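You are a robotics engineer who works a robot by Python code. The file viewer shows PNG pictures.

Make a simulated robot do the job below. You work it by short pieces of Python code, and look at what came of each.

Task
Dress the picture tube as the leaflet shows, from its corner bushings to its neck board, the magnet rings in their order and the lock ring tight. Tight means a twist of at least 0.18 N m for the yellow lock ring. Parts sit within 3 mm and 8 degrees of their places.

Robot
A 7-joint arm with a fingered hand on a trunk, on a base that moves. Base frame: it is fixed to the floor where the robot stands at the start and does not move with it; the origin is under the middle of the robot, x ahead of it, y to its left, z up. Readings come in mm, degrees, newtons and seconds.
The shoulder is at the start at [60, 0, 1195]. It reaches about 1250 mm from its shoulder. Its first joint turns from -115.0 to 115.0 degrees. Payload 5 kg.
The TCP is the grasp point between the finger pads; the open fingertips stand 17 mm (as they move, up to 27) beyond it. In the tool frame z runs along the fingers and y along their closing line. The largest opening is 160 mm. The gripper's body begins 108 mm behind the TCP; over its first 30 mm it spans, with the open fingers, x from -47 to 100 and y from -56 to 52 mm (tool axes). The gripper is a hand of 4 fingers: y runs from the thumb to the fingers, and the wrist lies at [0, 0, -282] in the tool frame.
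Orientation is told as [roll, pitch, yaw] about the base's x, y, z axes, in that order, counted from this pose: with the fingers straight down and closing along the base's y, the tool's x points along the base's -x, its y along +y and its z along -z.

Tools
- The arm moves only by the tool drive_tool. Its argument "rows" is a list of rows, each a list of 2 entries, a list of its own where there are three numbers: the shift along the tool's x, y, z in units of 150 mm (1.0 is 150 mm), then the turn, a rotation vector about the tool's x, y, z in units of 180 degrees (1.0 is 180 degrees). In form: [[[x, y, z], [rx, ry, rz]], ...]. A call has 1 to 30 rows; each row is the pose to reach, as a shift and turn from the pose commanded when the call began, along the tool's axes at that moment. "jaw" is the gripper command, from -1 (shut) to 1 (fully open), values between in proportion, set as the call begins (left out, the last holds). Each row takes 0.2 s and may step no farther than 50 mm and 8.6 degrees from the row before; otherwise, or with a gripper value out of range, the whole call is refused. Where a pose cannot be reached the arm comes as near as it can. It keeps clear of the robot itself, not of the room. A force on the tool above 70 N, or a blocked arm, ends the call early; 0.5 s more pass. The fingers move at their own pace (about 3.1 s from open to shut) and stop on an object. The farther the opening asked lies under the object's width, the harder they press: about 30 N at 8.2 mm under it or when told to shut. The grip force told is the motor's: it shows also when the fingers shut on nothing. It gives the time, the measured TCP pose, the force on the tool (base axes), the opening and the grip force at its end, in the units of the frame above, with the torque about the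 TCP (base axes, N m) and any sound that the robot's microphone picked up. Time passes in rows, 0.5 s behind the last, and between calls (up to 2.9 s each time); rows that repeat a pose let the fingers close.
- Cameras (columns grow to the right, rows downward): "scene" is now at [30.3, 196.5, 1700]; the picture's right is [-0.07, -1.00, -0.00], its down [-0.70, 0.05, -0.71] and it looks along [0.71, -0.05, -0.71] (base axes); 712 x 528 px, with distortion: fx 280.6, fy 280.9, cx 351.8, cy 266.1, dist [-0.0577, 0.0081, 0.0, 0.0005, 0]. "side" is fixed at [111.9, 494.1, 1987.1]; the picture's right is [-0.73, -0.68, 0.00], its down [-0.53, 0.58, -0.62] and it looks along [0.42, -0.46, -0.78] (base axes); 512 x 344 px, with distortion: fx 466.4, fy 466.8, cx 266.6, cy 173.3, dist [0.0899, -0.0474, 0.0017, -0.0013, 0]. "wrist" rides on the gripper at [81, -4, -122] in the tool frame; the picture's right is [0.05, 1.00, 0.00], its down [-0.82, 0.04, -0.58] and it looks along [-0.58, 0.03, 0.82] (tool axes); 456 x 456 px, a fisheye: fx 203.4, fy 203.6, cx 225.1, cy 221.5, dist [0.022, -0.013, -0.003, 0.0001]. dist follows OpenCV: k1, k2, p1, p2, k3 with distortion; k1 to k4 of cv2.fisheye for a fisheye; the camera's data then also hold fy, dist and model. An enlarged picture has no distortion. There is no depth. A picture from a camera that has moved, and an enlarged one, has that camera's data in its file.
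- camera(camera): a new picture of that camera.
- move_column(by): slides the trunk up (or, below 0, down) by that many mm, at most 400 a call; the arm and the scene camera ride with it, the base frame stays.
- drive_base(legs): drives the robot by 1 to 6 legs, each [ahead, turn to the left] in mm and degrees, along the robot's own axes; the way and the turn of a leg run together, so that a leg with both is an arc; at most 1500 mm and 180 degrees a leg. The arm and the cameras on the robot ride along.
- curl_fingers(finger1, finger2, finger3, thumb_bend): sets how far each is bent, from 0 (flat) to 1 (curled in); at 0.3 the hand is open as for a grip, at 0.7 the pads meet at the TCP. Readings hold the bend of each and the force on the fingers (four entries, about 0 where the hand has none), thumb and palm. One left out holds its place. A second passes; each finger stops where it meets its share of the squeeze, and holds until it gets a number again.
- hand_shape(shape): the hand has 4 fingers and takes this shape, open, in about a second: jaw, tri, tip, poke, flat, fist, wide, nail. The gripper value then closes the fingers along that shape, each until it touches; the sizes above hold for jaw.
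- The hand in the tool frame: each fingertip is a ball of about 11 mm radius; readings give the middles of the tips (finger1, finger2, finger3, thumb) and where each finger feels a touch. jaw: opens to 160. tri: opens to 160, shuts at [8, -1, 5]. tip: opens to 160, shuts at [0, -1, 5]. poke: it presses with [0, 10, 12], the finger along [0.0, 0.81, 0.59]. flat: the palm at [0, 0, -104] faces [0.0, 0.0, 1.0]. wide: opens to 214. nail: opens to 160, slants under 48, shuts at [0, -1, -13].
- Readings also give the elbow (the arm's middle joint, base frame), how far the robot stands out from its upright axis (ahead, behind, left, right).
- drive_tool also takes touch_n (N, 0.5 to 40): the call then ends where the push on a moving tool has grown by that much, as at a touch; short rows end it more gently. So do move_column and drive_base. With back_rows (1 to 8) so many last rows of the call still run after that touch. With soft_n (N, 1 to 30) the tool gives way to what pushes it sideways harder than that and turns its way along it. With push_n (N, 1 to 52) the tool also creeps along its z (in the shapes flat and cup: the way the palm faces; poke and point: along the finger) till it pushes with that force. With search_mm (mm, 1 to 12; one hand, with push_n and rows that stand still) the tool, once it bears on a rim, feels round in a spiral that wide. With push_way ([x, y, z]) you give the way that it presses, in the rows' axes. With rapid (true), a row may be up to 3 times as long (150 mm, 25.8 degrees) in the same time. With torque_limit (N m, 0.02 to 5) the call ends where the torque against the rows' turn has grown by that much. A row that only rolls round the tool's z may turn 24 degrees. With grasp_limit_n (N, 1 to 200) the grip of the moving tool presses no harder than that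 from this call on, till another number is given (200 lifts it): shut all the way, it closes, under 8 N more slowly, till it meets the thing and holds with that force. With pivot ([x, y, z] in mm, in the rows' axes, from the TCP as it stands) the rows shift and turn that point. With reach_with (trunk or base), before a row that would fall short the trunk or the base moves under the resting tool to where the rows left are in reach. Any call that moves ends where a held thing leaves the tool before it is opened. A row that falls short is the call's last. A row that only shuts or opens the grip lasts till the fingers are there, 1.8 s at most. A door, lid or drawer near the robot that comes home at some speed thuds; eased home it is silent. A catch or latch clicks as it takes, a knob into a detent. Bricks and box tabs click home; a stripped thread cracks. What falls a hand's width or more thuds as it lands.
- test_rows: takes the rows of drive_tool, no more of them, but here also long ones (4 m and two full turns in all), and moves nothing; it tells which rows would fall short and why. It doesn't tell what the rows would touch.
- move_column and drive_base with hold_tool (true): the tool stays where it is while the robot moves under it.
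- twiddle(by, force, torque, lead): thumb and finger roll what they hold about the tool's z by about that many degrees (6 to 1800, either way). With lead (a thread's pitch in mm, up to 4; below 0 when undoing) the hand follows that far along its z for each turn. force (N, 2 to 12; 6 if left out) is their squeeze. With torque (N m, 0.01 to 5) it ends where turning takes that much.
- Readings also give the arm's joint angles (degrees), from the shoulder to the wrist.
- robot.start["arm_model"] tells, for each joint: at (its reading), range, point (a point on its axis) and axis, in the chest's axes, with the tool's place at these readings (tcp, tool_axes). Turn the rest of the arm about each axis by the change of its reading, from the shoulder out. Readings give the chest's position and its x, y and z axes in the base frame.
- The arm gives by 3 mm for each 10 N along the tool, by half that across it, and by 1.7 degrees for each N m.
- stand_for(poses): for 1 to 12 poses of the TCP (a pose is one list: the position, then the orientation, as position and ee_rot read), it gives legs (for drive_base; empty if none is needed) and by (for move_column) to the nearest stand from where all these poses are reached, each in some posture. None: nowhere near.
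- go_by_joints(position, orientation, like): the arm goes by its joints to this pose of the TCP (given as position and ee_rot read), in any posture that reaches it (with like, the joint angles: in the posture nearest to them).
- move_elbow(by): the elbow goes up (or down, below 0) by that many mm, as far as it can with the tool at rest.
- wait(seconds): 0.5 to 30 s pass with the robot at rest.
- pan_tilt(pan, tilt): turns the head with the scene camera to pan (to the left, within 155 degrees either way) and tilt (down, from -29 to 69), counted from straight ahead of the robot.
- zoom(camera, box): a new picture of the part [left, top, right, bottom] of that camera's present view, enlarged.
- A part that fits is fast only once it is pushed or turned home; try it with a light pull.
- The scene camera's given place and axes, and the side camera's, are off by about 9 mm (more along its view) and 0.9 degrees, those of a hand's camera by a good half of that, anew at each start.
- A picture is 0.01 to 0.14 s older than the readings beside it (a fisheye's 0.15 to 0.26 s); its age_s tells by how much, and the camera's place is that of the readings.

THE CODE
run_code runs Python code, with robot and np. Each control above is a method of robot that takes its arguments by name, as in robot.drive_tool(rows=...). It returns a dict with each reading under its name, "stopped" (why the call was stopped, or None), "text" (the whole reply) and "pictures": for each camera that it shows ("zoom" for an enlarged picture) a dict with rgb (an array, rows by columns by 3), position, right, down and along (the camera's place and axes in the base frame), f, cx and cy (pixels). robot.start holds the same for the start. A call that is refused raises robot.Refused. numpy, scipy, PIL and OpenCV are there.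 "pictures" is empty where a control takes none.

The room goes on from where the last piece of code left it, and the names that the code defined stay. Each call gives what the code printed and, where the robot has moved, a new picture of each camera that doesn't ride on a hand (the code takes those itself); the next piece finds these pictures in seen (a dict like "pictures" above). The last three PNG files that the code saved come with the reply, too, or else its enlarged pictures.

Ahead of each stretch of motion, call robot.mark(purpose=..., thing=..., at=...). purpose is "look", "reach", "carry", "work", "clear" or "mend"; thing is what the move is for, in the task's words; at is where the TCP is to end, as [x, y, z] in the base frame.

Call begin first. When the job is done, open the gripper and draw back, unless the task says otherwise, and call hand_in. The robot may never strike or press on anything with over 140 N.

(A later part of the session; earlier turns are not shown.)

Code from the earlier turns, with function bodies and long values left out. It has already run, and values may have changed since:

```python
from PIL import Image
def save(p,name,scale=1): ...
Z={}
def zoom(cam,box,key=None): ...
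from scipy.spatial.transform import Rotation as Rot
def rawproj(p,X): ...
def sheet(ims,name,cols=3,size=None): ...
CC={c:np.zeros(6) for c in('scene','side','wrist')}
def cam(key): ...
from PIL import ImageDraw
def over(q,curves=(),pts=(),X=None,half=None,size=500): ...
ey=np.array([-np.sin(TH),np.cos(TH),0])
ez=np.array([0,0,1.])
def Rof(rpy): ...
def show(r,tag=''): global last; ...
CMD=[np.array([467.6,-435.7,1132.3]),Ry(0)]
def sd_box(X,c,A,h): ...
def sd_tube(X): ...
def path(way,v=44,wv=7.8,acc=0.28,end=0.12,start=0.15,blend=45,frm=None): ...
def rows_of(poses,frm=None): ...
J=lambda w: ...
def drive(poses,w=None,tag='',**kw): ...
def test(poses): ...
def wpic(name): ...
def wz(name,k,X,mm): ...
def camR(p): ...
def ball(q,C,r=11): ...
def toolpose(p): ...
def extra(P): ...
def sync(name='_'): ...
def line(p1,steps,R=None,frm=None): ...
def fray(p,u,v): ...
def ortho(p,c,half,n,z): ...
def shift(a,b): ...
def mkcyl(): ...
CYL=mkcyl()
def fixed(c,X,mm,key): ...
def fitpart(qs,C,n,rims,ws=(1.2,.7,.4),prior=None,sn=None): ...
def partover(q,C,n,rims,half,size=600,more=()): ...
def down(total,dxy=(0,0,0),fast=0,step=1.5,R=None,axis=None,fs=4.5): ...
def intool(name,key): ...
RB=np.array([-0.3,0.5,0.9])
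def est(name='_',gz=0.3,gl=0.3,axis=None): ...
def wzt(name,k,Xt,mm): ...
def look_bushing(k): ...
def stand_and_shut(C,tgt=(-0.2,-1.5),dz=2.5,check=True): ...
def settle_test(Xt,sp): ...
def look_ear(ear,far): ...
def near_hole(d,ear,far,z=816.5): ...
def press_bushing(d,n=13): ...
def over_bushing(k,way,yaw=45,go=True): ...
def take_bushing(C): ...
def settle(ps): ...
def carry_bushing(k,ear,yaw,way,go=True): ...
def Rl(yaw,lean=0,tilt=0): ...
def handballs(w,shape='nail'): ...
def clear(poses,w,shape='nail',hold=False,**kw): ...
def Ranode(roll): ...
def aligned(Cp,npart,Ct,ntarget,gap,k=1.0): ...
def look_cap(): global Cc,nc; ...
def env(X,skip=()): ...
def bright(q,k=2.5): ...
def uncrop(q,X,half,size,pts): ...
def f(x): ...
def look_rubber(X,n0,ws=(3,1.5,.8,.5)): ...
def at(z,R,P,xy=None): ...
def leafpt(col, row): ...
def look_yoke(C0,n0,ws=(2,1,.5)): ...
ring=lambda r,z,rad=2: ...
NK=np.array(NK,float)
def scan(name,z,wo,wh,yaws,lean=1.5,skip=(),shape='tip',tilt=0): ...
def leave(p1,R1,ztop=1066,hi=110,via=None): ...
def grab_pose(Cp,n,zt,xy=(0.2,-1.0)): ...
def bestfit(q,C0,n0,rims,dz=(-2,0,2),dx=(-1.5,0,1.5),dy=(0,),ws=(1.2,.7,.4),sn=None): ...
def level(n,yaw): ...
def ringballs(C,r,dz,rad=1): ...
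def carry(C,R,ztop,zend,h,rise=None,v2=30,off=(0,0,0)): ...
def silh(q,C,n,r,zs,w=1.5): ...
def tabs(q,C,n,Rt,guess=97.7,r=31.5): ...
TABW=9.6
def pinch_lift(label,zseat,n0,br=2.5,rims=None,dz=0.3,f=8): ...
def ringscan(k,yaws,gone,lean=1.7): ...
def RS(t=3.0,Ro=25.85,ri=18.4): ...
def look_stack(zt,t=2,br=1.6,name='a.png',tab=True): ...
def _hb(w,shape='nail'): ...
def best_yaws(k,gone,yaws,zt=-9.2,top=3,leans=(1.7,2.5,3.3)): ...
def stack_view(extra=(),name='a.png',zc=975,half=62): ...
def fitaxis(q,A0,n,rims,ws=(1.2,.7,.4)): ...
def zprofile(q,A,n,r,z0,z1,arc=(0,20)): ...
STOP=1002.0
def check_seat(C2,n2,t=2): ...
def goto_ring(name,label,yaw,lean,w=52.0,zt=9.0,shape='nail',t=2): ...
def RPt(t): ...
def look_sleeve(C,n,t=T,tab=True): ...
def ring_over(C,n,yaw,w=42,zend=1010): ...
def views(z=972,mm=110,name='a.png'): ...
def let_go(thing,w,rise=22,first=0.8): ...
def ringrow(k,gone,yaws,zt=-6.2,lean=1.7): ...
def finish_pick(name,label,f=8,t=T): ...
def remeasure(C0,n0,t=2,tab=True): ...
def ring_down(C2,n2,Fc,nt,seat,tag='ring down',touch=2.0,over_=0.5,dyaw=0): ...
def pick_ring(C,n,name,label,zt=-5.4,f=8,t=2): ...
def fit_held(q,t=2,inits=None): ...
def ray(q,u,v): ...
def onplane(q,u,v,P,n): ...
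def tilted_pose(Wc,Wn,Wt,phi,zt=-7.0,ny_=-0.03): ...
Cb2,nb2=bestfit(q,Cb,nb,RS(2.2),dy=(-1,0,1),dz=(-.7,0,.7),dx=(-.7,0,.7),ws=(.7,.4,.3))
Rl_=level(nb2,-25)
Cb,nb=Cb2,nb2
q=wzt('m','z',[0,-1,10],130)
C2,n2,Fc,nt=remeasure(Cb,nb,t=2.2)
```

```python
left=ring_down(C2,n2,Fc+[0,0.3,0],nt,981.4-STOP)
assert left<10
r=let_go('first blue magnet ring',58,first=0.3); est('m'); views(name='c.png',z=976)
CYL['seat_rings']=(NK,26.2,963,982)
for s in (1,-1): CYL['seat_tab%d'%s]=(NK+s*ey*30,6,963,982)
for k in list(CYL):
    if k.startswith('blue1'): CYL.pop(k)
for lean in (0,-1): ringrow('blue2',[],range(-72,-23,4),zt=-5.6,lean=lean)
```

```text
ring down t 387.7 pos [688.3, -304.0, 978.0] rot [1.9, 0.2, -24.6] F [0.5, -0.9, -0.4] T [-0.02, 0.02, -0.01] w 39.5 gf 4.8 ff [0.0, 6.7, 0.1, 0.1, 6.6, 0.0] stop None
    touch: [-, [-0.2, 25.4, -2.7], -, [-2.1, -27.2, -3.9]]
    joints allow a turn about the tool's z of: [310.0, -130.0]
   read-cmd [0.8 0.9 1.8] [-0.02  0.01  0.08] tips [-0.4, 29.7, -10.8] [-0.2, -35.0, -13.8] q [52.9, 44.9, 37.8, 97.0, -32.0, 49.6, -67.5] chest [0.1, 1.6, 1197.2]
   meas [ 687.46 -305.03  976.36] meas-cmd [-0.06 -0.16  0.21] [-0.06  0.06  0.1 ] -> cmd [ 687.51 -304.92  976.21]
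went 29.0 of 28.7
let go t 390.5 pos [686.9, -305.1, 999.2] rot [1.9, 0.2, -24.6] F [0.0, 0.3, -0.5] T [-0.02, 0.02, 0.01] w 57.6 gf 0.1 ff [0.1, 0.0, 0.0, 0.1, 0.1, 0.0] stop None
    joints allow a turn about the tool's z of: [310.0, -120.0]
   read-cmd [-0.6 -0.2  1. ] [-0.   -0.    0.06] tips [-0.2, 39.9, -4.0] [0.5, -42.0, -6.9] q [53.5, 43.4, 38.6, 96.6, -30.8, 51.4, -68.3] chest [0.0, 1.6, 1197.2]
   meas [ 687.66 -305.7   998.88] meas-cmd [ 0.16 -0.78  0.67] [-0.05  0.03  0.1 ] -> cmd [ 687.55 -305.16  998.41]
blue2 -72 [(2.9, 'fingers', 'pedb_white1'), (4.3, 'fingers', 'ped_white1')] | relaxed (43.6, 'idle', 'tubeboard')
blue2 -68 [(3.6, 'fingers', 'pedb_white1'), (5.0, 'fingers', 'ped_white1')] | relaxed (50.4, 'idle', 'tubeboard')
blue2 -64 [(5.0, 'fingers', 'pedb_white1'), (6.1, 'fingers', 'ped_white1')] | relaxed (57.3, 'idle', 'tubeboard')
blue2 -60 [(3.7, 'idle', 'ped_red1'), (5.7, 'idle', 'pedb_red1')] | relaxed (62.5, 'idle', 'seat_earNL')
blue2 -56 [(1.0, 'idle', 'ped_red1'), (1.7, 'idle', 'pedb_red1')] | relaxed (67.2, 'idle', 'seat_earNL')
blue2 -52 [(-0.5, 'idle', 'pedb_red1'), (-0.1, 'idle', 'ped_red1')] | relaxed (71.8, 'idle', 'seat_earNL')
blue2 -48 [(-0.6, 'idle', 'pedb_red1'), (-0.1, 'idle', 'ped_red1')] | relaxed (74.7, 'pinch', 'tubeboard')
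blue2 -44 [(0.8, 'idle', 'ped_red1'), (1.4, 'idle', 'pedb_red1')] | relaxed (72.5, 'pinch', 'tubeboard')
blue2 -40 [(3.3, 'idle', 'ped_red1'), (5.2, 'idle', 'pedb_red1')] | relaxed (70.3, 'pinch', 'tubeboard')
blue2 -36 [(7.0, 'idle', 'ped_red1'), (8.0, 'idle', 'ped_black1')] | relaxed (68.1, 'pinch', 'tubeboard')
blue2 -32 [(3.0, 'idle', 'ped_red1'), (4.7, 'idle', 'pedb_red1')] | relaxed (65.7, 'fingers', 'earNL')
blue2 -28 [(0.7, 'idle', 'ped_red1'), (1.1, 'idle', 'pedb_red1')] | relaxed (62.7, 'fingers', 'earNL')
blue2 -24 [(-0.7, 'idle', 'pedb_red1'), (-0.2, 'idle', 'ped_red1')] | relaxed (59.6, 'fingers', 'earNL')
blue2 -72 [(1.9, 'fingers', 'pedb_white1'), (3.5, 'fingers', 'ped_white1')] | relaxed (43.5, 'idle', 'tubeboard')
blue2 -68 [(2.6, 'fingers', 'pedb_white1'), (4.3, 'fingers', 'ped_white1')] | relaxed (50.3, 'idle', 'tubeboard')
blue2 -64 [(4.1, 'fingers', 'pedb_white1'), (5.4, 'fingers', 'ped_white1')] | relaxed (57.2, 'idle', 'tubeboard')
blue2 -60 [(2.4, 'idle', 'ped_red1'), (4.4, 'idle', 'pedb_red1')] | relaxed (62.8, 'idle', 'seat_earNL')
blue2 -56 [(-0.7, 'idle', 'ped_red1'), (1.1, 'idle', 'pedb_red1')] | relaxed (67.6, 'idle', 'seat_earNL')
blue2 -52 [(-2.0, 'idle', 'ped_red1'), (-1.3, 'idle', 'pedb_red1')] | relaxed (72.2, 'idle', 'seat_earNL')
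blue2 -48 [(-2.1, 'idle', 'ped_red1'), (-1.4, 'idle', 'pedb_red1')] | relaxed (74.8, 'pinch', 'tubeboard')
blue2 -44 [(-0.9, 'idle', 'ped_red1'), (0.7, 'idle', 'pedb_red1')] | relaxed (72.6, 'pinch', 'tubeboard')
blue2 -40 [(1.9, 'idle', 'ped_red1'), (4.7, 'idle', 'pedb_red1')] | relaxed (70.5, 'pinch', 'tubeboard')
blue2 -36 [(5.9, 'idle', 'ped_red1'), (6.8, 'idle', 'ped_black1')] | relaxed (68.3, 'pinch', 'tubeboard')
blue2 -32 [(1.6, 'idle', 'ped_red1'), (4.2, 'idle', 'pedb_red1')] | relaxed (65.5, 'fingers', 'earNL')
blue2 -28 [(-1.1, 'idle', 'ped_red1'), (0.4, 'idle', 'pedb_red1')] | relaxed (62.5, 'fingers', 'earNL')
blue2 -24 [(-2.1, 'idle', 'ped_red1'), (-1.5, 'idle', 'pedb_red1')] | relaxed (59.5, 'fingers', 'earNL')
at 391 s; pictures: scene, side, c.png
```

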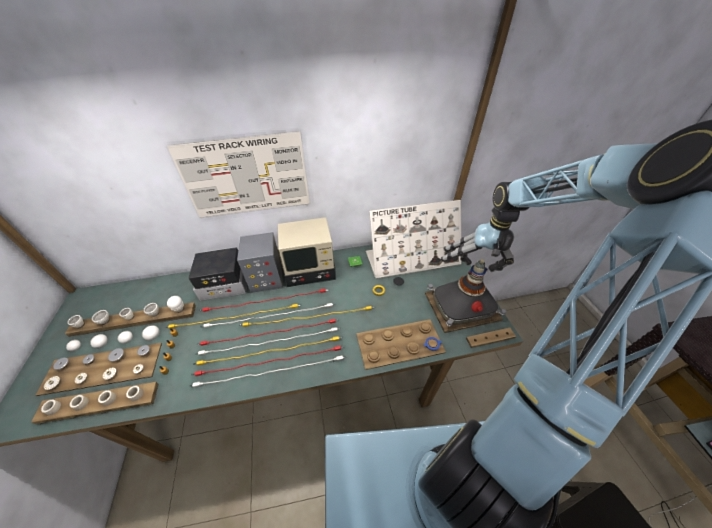

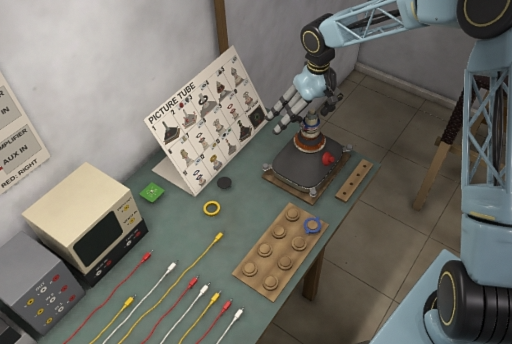

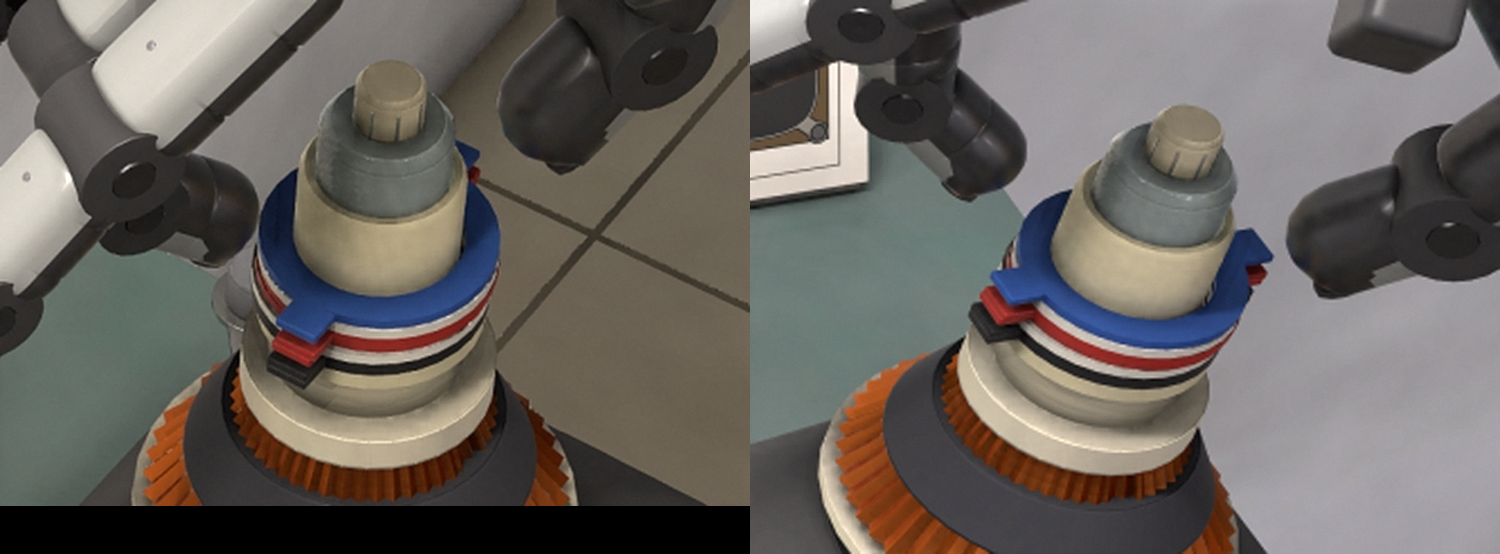

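```python
Cm,nm,q=goto_ring('blue2','second blue magnet ring',-36,-1.5,w=54,t=2.2)
H=pick_ring(Cm,nm,'blue2','second blue magnet ring',zt=-5.6,t=2.2)
```

```text
16 [(11.7, 'pinch', 'blue2', 76), (13.2, 'pinch', 'neck', 0), (14.3, 'idle', 'pedb_red1', 76)]
to blue2 t 393.8 pos [522.1, -133.6, 788.9] rot [-1.5, 0.4, -36.0] F [-0.3, -1.0, -0.3] T [-0.04, -0.01, 0.03] w 53.9 gf 0.0 ff [0.1, 0.0, 0.0, 0.0, 0.0, 0.1] stop None
    joints allow a turn about the tool's z of: [310.0, -170.0]
   read-cmd [0.4 1.  1.6] [ 0.24  0.32 -0.  ] tips [0.2, 37.1, -6.5] [-0.2, -40.6, -9.5] q [24.9, 45.4, 10.6, 127.9, -48.3, 11.8, -23.6] chest [0.0, 1.8, 1197.1]
   meas [ 521.54 -134.12  787.28] meas-cmd [-0.11  0.47  0.01] [0.2  0.27 0.01] -> cmd [ 521.62 -134.45  787.27]
fit [-0.85  0.73  9.32] [ 0.005 -0.021 -1.   ] res 0.035 found 0.85
exp [-0.28 -0.03  9.01] world [ 522.5 -134.4  777.9] tabs [97.7 97.8]
down to ring t 395.3 pos [524.2, -134.3, 773.8] rot [-1.5, 0.3, -36.0] F [0.0, 0.9, -0.2] T [0.01, -0.01, 0.0] w 53.9 gf 0.1 ff [0.0, 0.0, 0.0, 0.0, 0.1, 0.0] stop None
    joints allow a turn about the tool's z of: [310.0, -170.0]
   read-cmd [1.5 0.  1.5] [ 0.14  0.19 -0.  ] tips [0.2, 37.1, -6.5] [-0.2, -40.6, -9.5] q [23.3, 47.2, 8.8, 127.1, -48.8, 10.3, -22.8] chest [0.0, 1.6, 1197.1]
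   meas [ 523.26 -135.07  772.52] meas-cmd [ 0.53 -0.73  0.2 ] [ 0.19  0.19 -0.  ] -> cmd [ 522.89 -134.56  772.38]
fit [ 0.54 -1.46 -5.55] [ 0.007 -0.022 -1.   ] res 0.034 found 0.84
pinch t 396.8 pos [523.1, -132.8, 774.3] rot [-1.5, 0.3, -36.0] F [1.1, 0.1, 3.0] T [0.07, -0.1, -0.04] w 44.6 gf 4.9 ff [0.5, 4.2, 0.9, 0.0, 5.1, 0.1] stop None
    mean force: [-0.02, 0.27, 1.02]
    touch: [[22.6, 110.6, -3.5], [0.3, 23.6, -4.6], [-20.9, 109.7, -3.1], [1.4, -26.7, -3.5]]
    joints allow a turn about the tool's z of: [310.0, -170.0]
   read-cmd [0.2 1.8 1.9] [ 0.1   0.15 -0.  ] tips [0.0, 28.5, -12.8] [0.1, -35.1, -13.9] q [23.3, 47.1, 8.9, 127.1, -48.8, 10.3, -22.9] chest [-0.1, 1.8, 1197.1]
lift t 398.5 pos [522.8, -132.8, 799.1] rot [-1.5, 0.3, -36.0] F [-0.6, -0.4, -0.2] T [-0.03, 0.02, 0.0] w 35.8 gf 4.7 ff [0.0, 11.3, 0.0, 0.1, 8.0, 0.1] stop None
    touch: [-, [-0.3, 20.1, -1.0], -, [0.4, -26.1, -3.1]]
    joints allow a turn about the tool's z of: [310.0, -170.0]
   read-cmd [-0.1  1.8  0.7] [ 0.1   0.15 -0.  ] tips [0.0, 27.5, -11.0] [-0.2, -33.3, -14.3] q [26.4, 44.1, 12.5, 128.1, -47.7, 13.5, -24.4] chest [-0.1, 0.2, 1196.7]
   meas [ 523.47 -133.61  798.34] meas-cmd [ 0.58  0.95 -0.04] [0.09 0.13 0.03] -> cmd [ 523.07 -134.28  798.37]
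held [ 1.02 -0.63 -2.96] [ 0.005  0.072 -0.997] res 0.051 found 0.78
tabs [97.9 97.6]
at 399 s; pictures: scene, side, b.png, a.png
```

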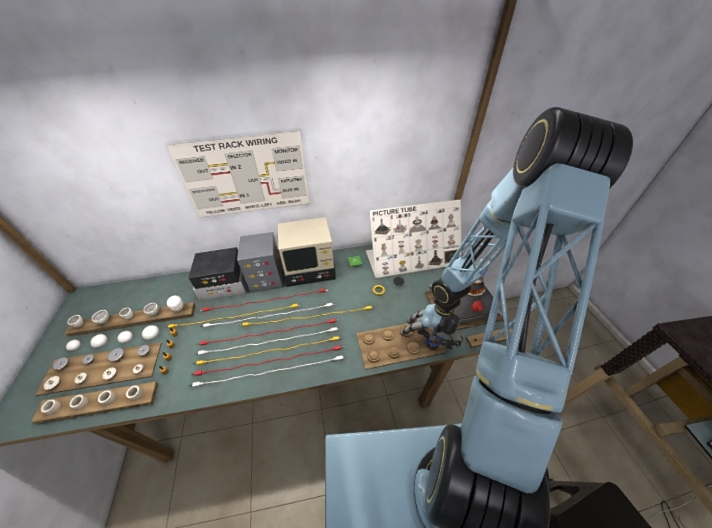

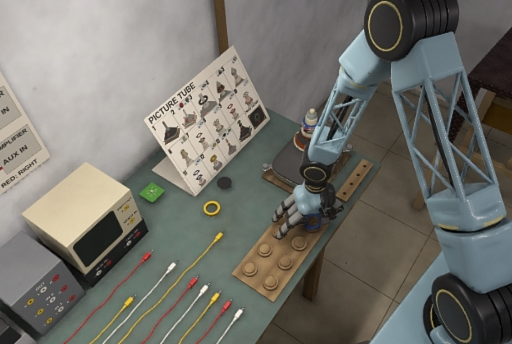

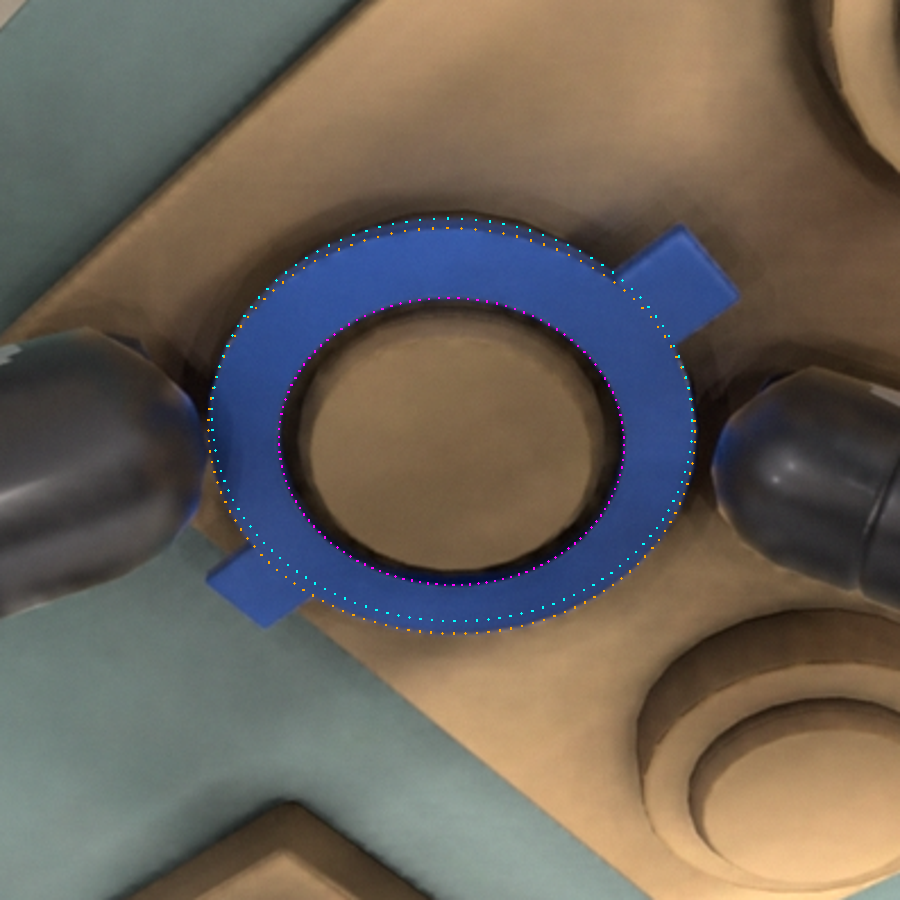

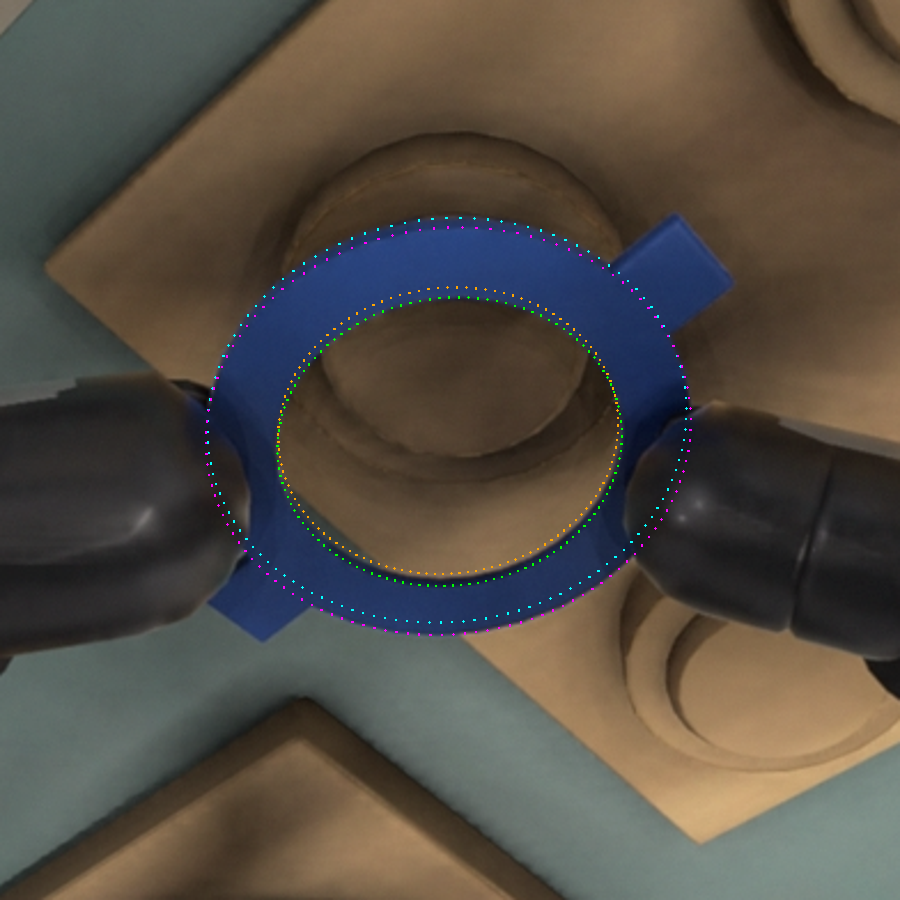

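```python
r=show(robot.wait(seconds=1),'wait')
pt,Rt=est('m',gz=0,gl=0); q=wzt('m','z',[0,-1,-6],100)
Cb,nb=bestfit(q,H[0],H[1],RS(2.2),dy=(-1,0,1),dz=(-.7,0,.7),dx=(-.7,0,.7),ws=(.7,.4,.3)); partover(bright(q,1.3),Cb,nb,RS(2.2)[:4],48,900).save('a.png')
if np.linalg.norm(Cb-H[0])<0.8 and np.linalg.norm(nb-H[1])<0.025 and r['finger forces'][1]>6:
    r=ring_over(Cb,nb,-36,w=38)
    pt,Rt=est('m'); q=wzt('m','z',[0,-1,10],130)
    C2,n2,Fc,nt=remeasure(Cb,nb,t=2.2)
```

```text
wait t 399.5 pos [522.7, -132.9, 799.0] rot [-1.5, 0.3, -36.0] F [0.9, -1.2, -0.8] T [0.0, 0.02, 0.0] w 36.0 gf 5.6 ff [0.0, 11.3, 0.0, 0.0, 8.0, 0.0] stop None
    mean force: [0.14, -0.06, -0.05]
    touch: [-, [-0.5, 20.7, -0.9], -, [-0.1, -25.7, -2.2]]
   meas [ 523.42 -133.66  798.24] meas-cmd [ 0.35  0.62 -0.13] [0.07 0.11 0.02] -> cmd [ 523.07 -134.28  798.37]
fit [ 1.08 -0.69 -3.04] [ 0.003  0.07  -0.998] res 0.046 found 0.86
19 [(3.9, 'held', 'neck', 75), (6.0, 'pinch', 'neck', 77), (6.8, 'held', 'seat_sleeve', 77), (10.5, 'pinch', 'spigot', 75), (10.6, 'pinch', 'seat_sleeve', 77), (11.0, 'held', 'spigot', 72)]
ring over sleeve t 401.2 pos [542.2, -150.2, 935.6] rot [0.8, -0.5, -35.7] F [1.2, -0.1, 0.4] T [-0.03, 0.02, 0.0] w 19.6 gf 0.1 ff [0.1, 0.1, 0.0, 0.1, 0.1, 0.0] stop stopped in row 7: the held thing left the tool; the commanded pose is now the measured one
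    joints allow a turn about the tool's z of: [300.0, -160.0]
    heard: thud
    stopped in row 7: the held thing left the tool; the commanded pose is now the measured one
   read-cmd [-146.5  156.5  -71.4] [-3.01  1.35  0.28] tips [0.7, 17.2, -11.0] [0.0, -26.9, -13.5] q [46.2, 32.1, 33.2, 127.7, -35.9, 28.5, -39.2] chest [1.2, 1.3, 1197.8]
   meas [ 541.45 -151.93  935.06] meas-cmd [-147.25  154.75  -71.95] [-2.95  1.33  0.26] -> cmd [ 644.53 -260.26  985.43]
fit [ 2.99 -0.11 -2.82] [-0.092  0.001 -0.996] res 0.172 found 0.59
pose offset [-138.39  -26.44    0.67] ring top z 963.0
picture offset [-137.91  -27.08    0.66] ring top z 960.2
tabs [104.5  97.8] tilt 4.9
at 402 s; pictures: scene, side, a.png, b.png
```

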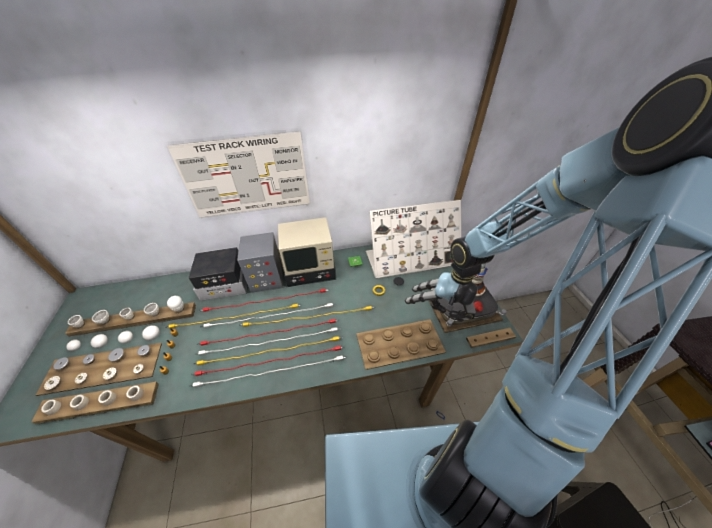

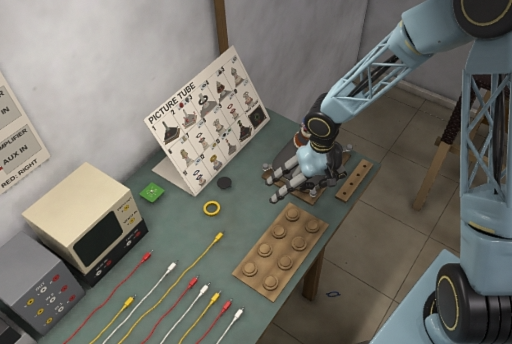

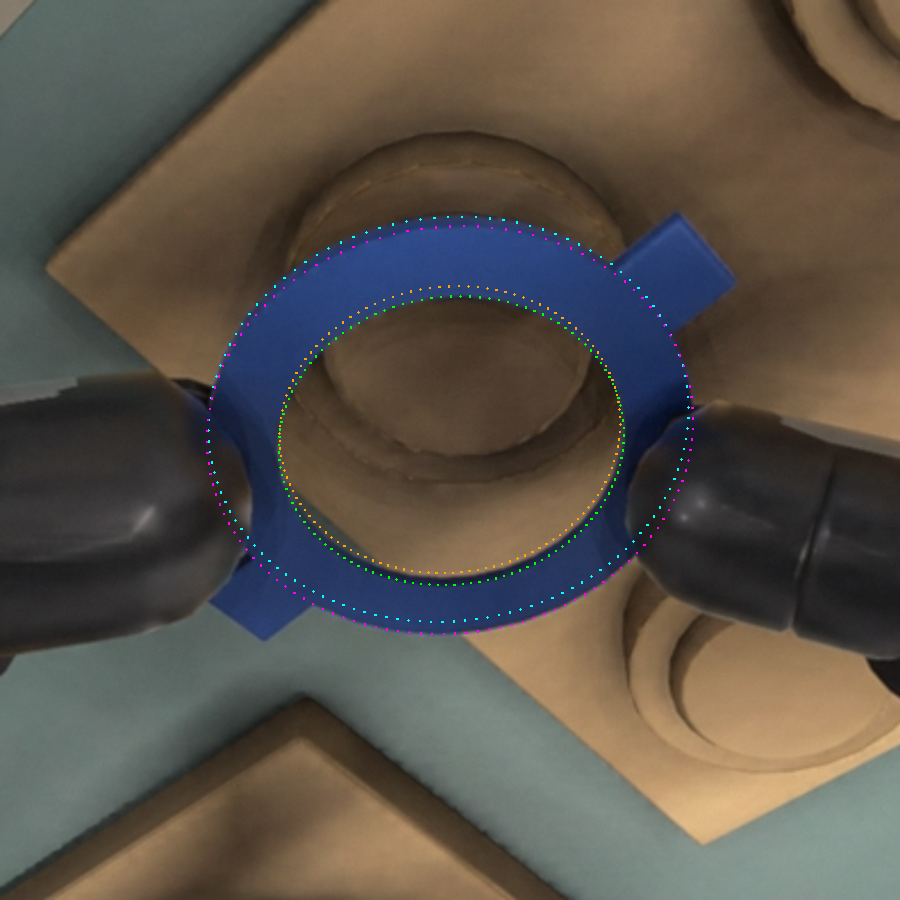

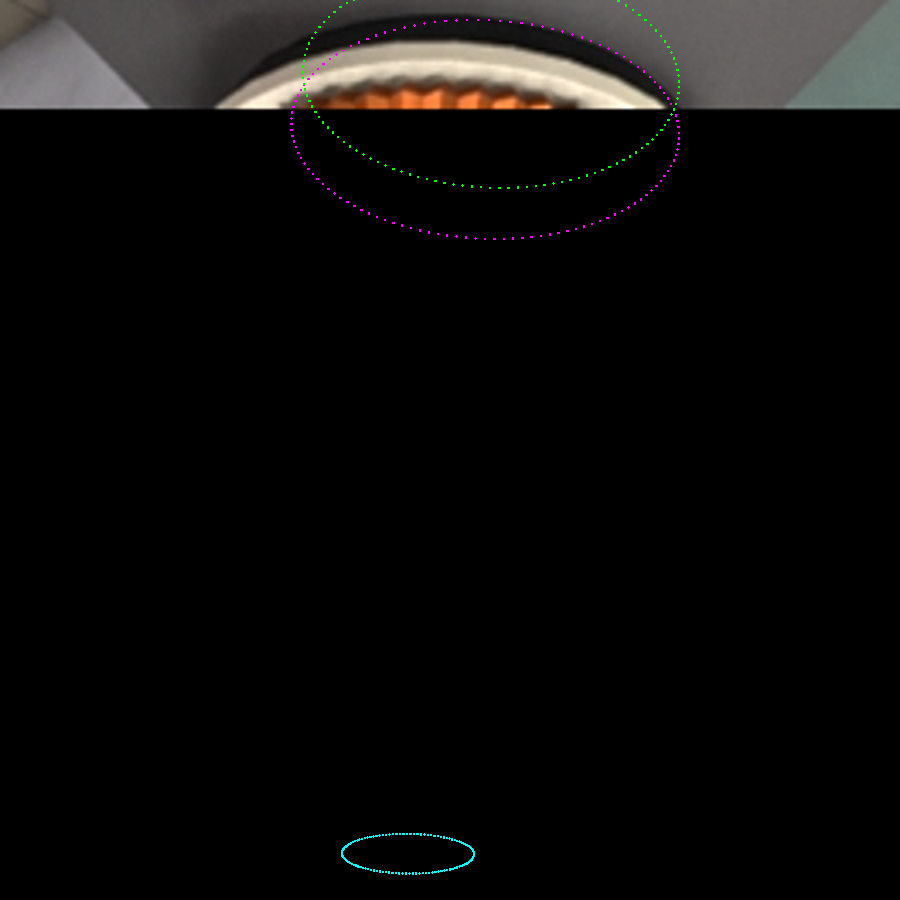

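```python
pt,Rt=toolpose(wpic('m')); CMD[0]=(pt+np.array(last['position'])-RB)/2; CMD[1]=Rot.from_matrix([Rt,Rof(last['ee_rot'])]).mean().as_matrix(); print(CMD)
qs=robot.camera(camera='scene')['pictures']['scene']; qd=robot.camera(camera='side')['pictures']['side']
a=zoom('scene',[400,384,480,444],'s_f'); b=zoom('side',[293,264,383,324],'d_f')
sheet([bright(Z['s_f'],1.8),bright(Z['d_f'],1.8)],'a.png',size=750)
print(last['text']); print(CC)
```

```text
[array([ 541.7918, -151.4414,  934.9565]), array([[-0.8123,  0.583 ,  0.0151],
       [ 0.5831,  0.8123,  0.0079],
       [-0.0076,  0.0153, -0.9999]])]
time_s: 401.2
position: [542.2, -150.2, 935.6]
ee_rot: [0.8, -0.5, -35.7]
ft_force: [1.2, -0.1, 0.4]
torque: [-0.03, 0.02, 0.0]
grip_width: 19.6
grip_force: 0.1
shape: nail
bend: [0.03, 0.71, 0.03, 0.54]
finger forces: [0.1, 0.1, 0.0, 0.1, 0.1, 0.0]
fingertips: [[29.9, 122.8, -13.7], [0.7, 17.2, -11.0], [-29.8, 123.8, -13.8], [0.0, -26.9, -13.5]]
joint angles: [46.2, 32.1, 33.2, 127.7, -35.9, 28.5, -39.2]
elbow: [280.0, -197.9, 1601.5]
joints allow a turn about the tool's z of: [300.0, -160.0]
trunk travel left (down, up): [-553.0, 437.0]
robot x, y, heading: [1.2, -0.0, 0.3]
stands out: [656.0, 310.0, 350.0, 350.0]
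chest position: [1.2, 1.3, 1197.8]
chest axes: [[1.0, 0.0002, -0.0006], [-0.0002, 1.0, -0.0011], [0.0006, 0.0011, 1.0]]
head pan, tilt: [-4.1, 45.0]
heard: thud
stopped in row 7: the held thing left the tool; the commanded pose is now the measured one
{'scene': array([12.009 ,  4.3152, -1.2464, -0.0027, -0.0111,  0.0055]), 'side': array([-2.3276,  0.5968, -7.8453, -0.0096, -0.0074,  0.0045]), 'wrist': array([-0.6726,  0.9059,  1.1189,  0.001 , -0.0013,  0.0089])}
at 403 s; pictures: a.png
```

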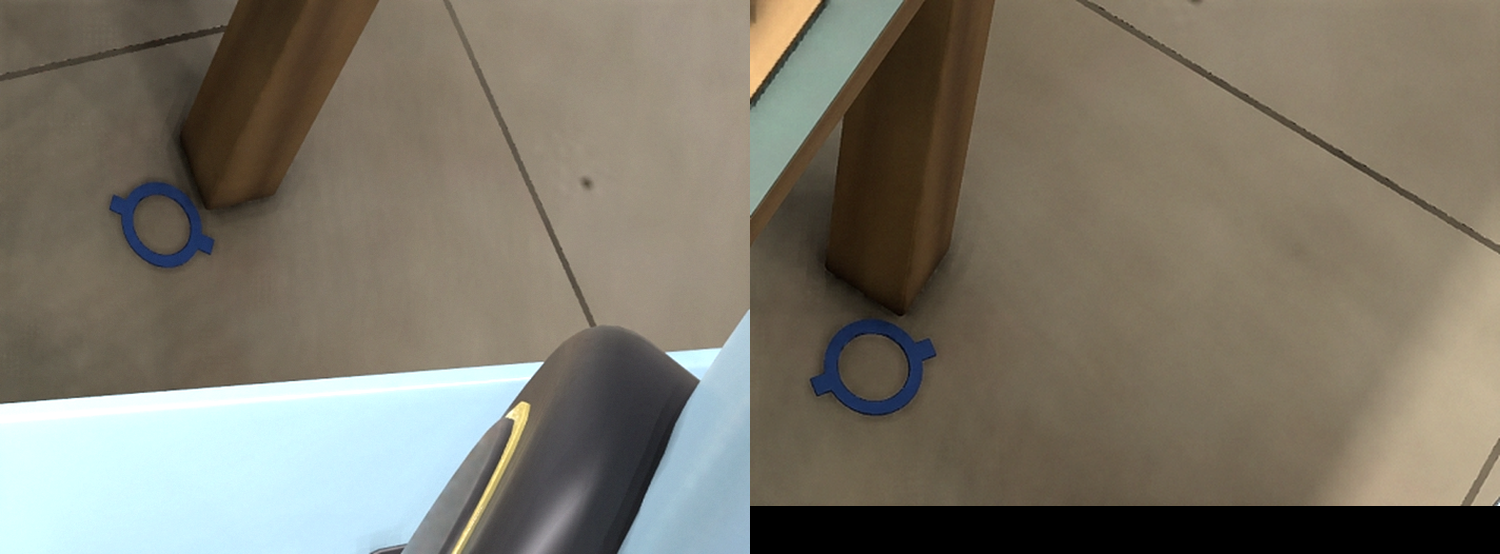

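```python
def tri(obs):
    A=np.zeros((3,3));b=np.zeros(3);L=[]
    for q,u,v in obs:
        d=ray(q,u,v);M=np.eye(3)-np.outer(d,d);A+=M;b+=M@q['position'];L.append((M,q['position']))
    X=np.linalg.solve(A,b); return X.round(1),[round(float(np.linalg.norm(M@(X-o))),1) for M,o in L]
S,D=cam('s_f'),cam('d_f'); ks=S['rgb'].shape[1]/750; kd=D['rgb'].shape[1]/750
for nm_,s,d in (('ring',(161,224),(873-750,367)),('leg near-left',(207,208),(903-750,315)),('leg near-right',(275,194),(948-750,250)),('leg far-left',(181,135),(826-750,267)),('tab L',(111,203),(812-750,388)),('tab R',(212,247),(933-750,347))):
    print(nm_,tri([(S,s[0]*ks,s[1]*ks),(D,d[0]*kd,d[1]*kd)]),onplane(S,s[0]*ks,s[1]*ks,np.zeros(3),ez).round(0),onplane(D,d[0]*kd,d[1]*kd,np.zeros(3),ez).round(0))
zoom('scene',[300,290,540,468],'s_g'); zoom('side',[200,150,440,312],'d_g'); save(bright(Z['s_g'],1.4),'a.png',1.6); save(bright(Z['d_g'],1.4),'b.png',2)
print({k:v for k,v in robot.start.items() if k not in('pictures','text')})
```

```text
ring (array([ 535.5, -200.4,   -0.1]), [0.2, 0.2]) [ 536. -200.    0.] [ 535. -200.    0.]
leg near-left (array([ 541.2, -231.5,    5.1]), [0.4, 0.4]) [ 543. -233.    0.] [ 542. -233.    0.]
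leg near-right (array([ 550.1, -281.6,   -8.3]), [1.0, 1.0]) [ 548. -280.    0.] [ 547. -278.    0.]
leg far-left (array([ 590.5, -227.5,   -3.4]), [0.4, 0.4]) [ 590. -227.    0.] [ 589. -226.    0.]
tab L (array([ 553. , -172.1,   -7.1]), [0.1, 0.1]) [ 551. -171.    0.] [ 552. -170.    0.]
tab R (array([ 519.2, -230.2,    0.1]), [0.2, 0.2]) [ 519. -230.    0.] [ 519. -230.    0.]
{'stopped': None, 'time_s': 0.0, 'position': [467.6, -436.7, 1131.5], 'ee_rot': [-0.1, -0.1, 0.0], 'ft_force': [0.6, -0.4, 0.3], 'torque': [0.0, -0.01, 0.02], 'grip_width': 160.1, 'grip_force': 0.1, 'shape': 'jaw', 'bend': [0.3, 0.3, 0.3, 0.3], 'finger forces': [0.0, 0.0, 0.1, 0.1, 0.0, 0.0], 'fingertips': [[30.2, 89.8, 7.5], [-0.6, 90.3, 7.6], [-30.1, 89.9, 7.5], [-0.7, -92.4, 3.3]], 'joint angles': [71.8, 21.0, 30.6, 108.1, -13.1, 54.3, -125.2], 'elbow': [147.3, -198.6, 1647.9], 'trunk travel left (down, up)': [-550.0, 440.0], 'robot x, y, heading': [1.1, -0.0, 0.3], 'stands out': [535.0, 310.0, 350.0, 543.0], 'chest position': [-0.0, -0.8, 1195.8], 'chest axes': [[1.0, 0.0, 0.0], [0.0, 1.0, 0.0001], [0.0, -0.0001, 1.0]], 'head pan, tilt': [-4.1, 44.9], 'arm_model': {'at': [71.81, 21.04, 30.58, 108.05, -13.07, 54.29, -125.23], 'range': [[-112.0, 112.0], [-18.0, 155.0], [-147.0, 147.0], [2.0, 147.0], [-164.0, 164.0], [-115.0, 115.0], [-172.0, 172.0]], 'point': [[60.0, 0.1, -99.9], [60.0, 0.1, 0.1], [76.7, -50.9, 139.9], [147.6, -196.2, 452.7], [259.8, -287.5, 400.9], [467.7, -434.5, 218.2], [467.7, -434.6, 148.2]], 'axis': [[0.0, -0.0001, -1.0], [0.95, 0.3122, 0.0], [0.112, -0.341, 0.9334], [0.6697, 0.7198, 0.1826], [0.6633, -0.4692, -0.5831], [0.5768, 0.8169, -0.0011], [-0.0001, -0.0013, -1.0]], 'slides': [False, False, False, False, False, False, False], 'tcp': [467.6, -434.9, -63.5], 'tool_axes':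 [[-1.0, 0.0, 0.0001], [0.0, 1.0, -0.0013], [-0.0001, -0.0013, -1.0]]}}
at 403 s; pictures: a.png, b.png
```

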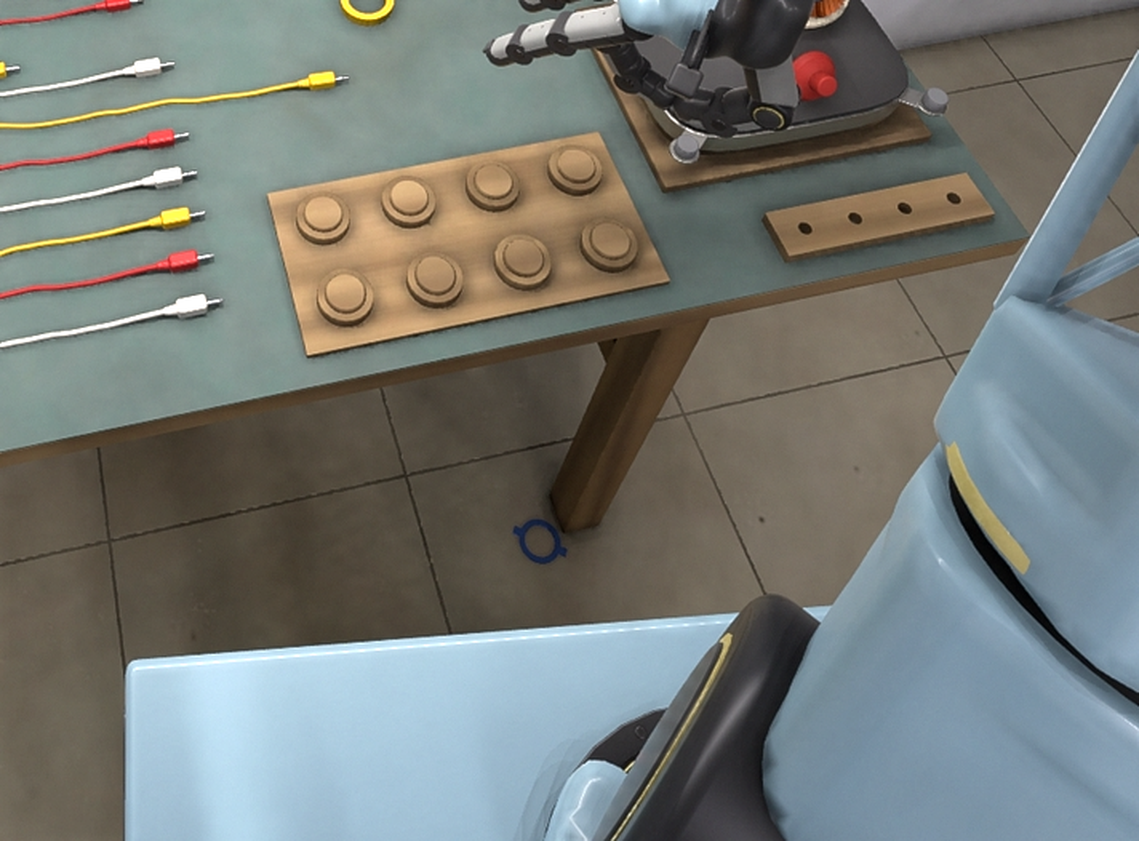

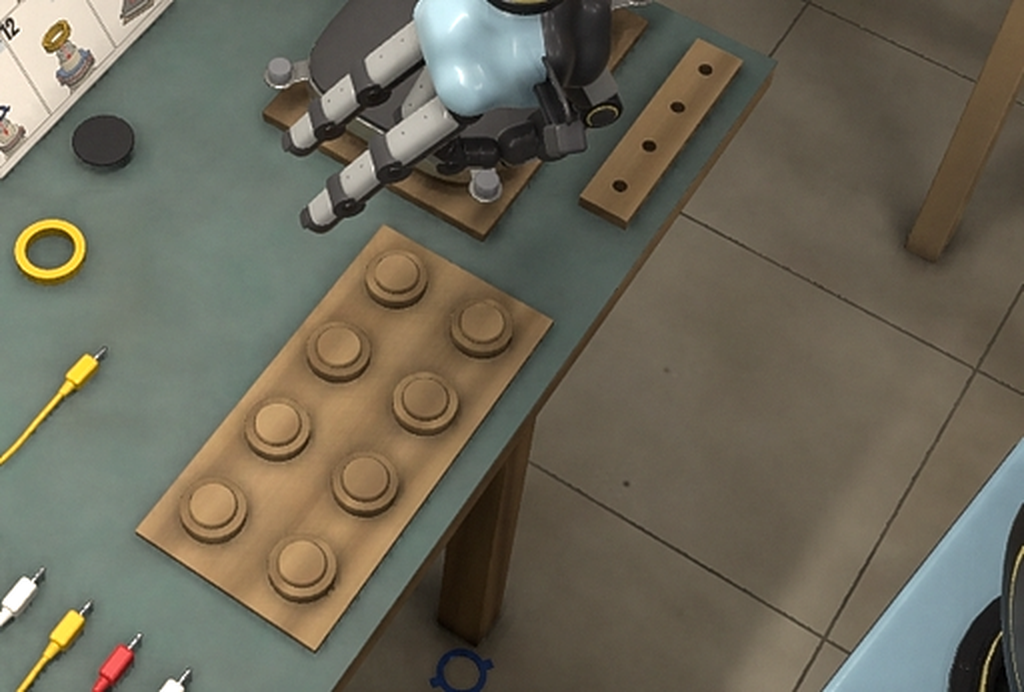

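```python
FR=np.array([535.5,-200.3,2.4]); LEG=np.array([542.5,-233,0.])
print(robot.stand_for(poses=[[514,-198,5,0,0,83],[430,-185,5,0,0,83]])['text'])
robot.mark(purpose='look',thing='floor behind the robot',at=CMD[0].round().tolist())
r=robot.pan_tilt(pan=155,tilt=52); print(r['text'][:200])
qb=robot.camera(camera='scene')['pictures']['scene']
im=Image.fromarray(qb['rgb']).resize((1424,1056),Image.LANCZOS); d=ImageDraw.Draw(im)
for pts,c in (([[x,y,0] for x in(-310,-640) for y in np.linspace(-350,350,30)]+[[x,y,0] for y in(-350,350) for x in np.linspace(-640,-310,15)],'red'),):
    for u,v in rawproj(qb,np.array(pts,float))*2: d.ellipse([u-2,v-2,u+2,v+2],fill=c)
im.save('a.png')
```

```text
legs: []
by: -400.0
time_s: 405.5
position: [541.8, -152.8, 936.0]
ee_rot: [0.9, -0.4, -35.8]
ft_force: [-0.5, -0.6, 0.2]
torque: [-0.02, -0.01, 0.01]
grip_width: 0.3
grip_force: 8.2
shape: nail
bend: [0.27, 0.76, 0.27,
at 405 s; pictures: scene, side, a.png
```

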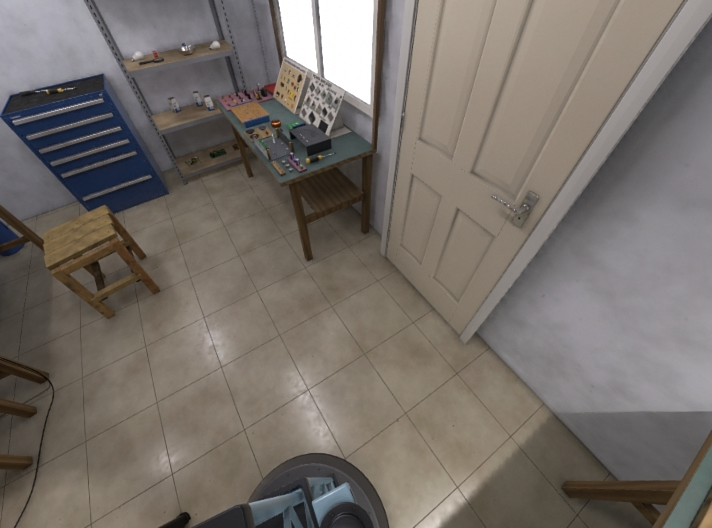

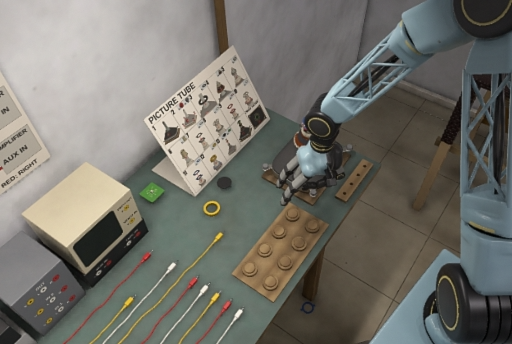

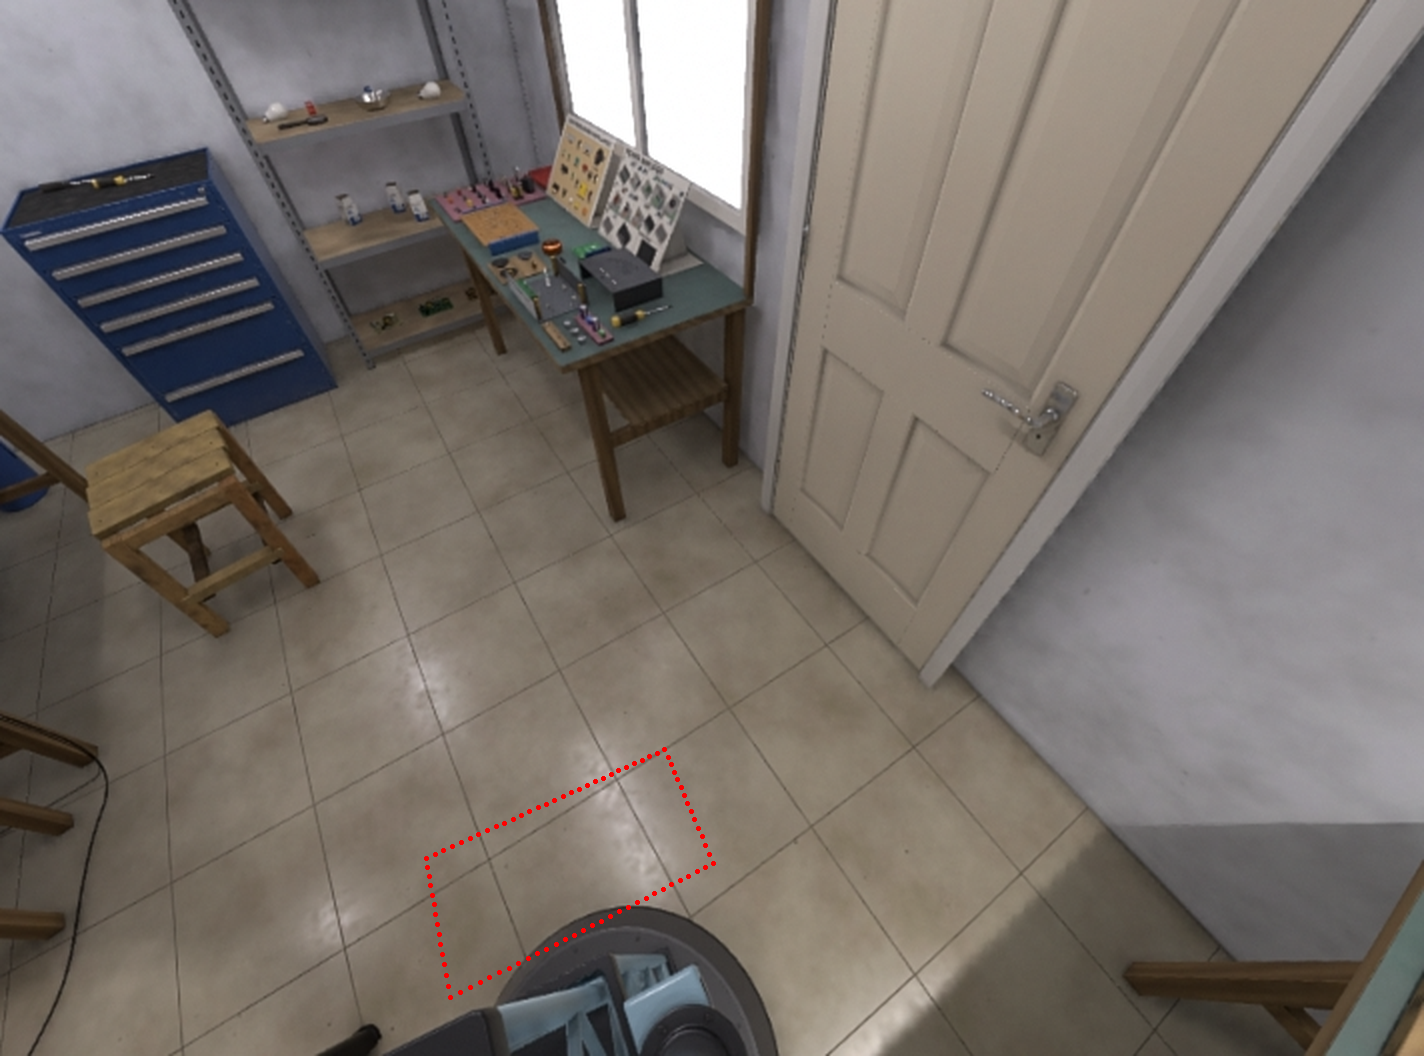

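```python
print(TABW)
for back,dn in ((280,400),(250,400),(220,400)):
  for tl in (14,-14):
    Rg=Rl(83,4,tl); print('tool z',Rg[:,2].round(2),'x',Rg[:,0].round(2))
    if Rg[1,2]>0: continue
    pg=np.array([513.5+back,-197.6,dn+2.])
    t=robot.test_rows(rows=rows_of([((CMD[0]+pg)/2+[0,0,-50],Rl(25)),(pg+[-40,20,60],Rg),(pg,Rg),(pg+[-90,12,0],Rl(70))]))
    print(back,dn,t['text'])
```

```text
9.6
tool z [-0.1  -0.23 -0.97] x [-0.12 -0.96  0.24]
280 400 every row is in reach
fingertips at the last pose, as now bent (base frame): [[603.0, -183.0, 398.0], [697.0, -186.0, 414.0], [624.0, -127.0, 398.0], [714.0, -192.0, 416.0]]
tool z [-0.04  0.25 -0.97] x [-0.12 -0.96 -0.24]
tool z [-0.1  -0.23 -0.97] x [-0.12 -0.96  0.24]
250 400 every row is in reach
fingertips at the last pose, as now bent (base frame): [[573.0, -183.0, 398.0], [667.0, -186.0, 415.0], [594.0, -127.0, 398.0], [684.0, -192.0, 417.0]]
tool z [-0.04  0.25 -0.97] x [-0.12 -0.96 -0.24]
tool z [-0.1  -0.23 -0.97] x [-0.12 -0.96  0.24]
220 400 every row is in reach
fingertips at the last pose, as now bent (base frame): [[543.0, -183.0, 398.0], [637.0, -186.0, 415.0], [564.0, -127.0, 398.0], [654.0, -192.0, 417.0]]
tool z [-0.04  0.25 -0.97] x [-0.12 -0.96 -0.24]
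at 405 s; pictures: scene, side
```

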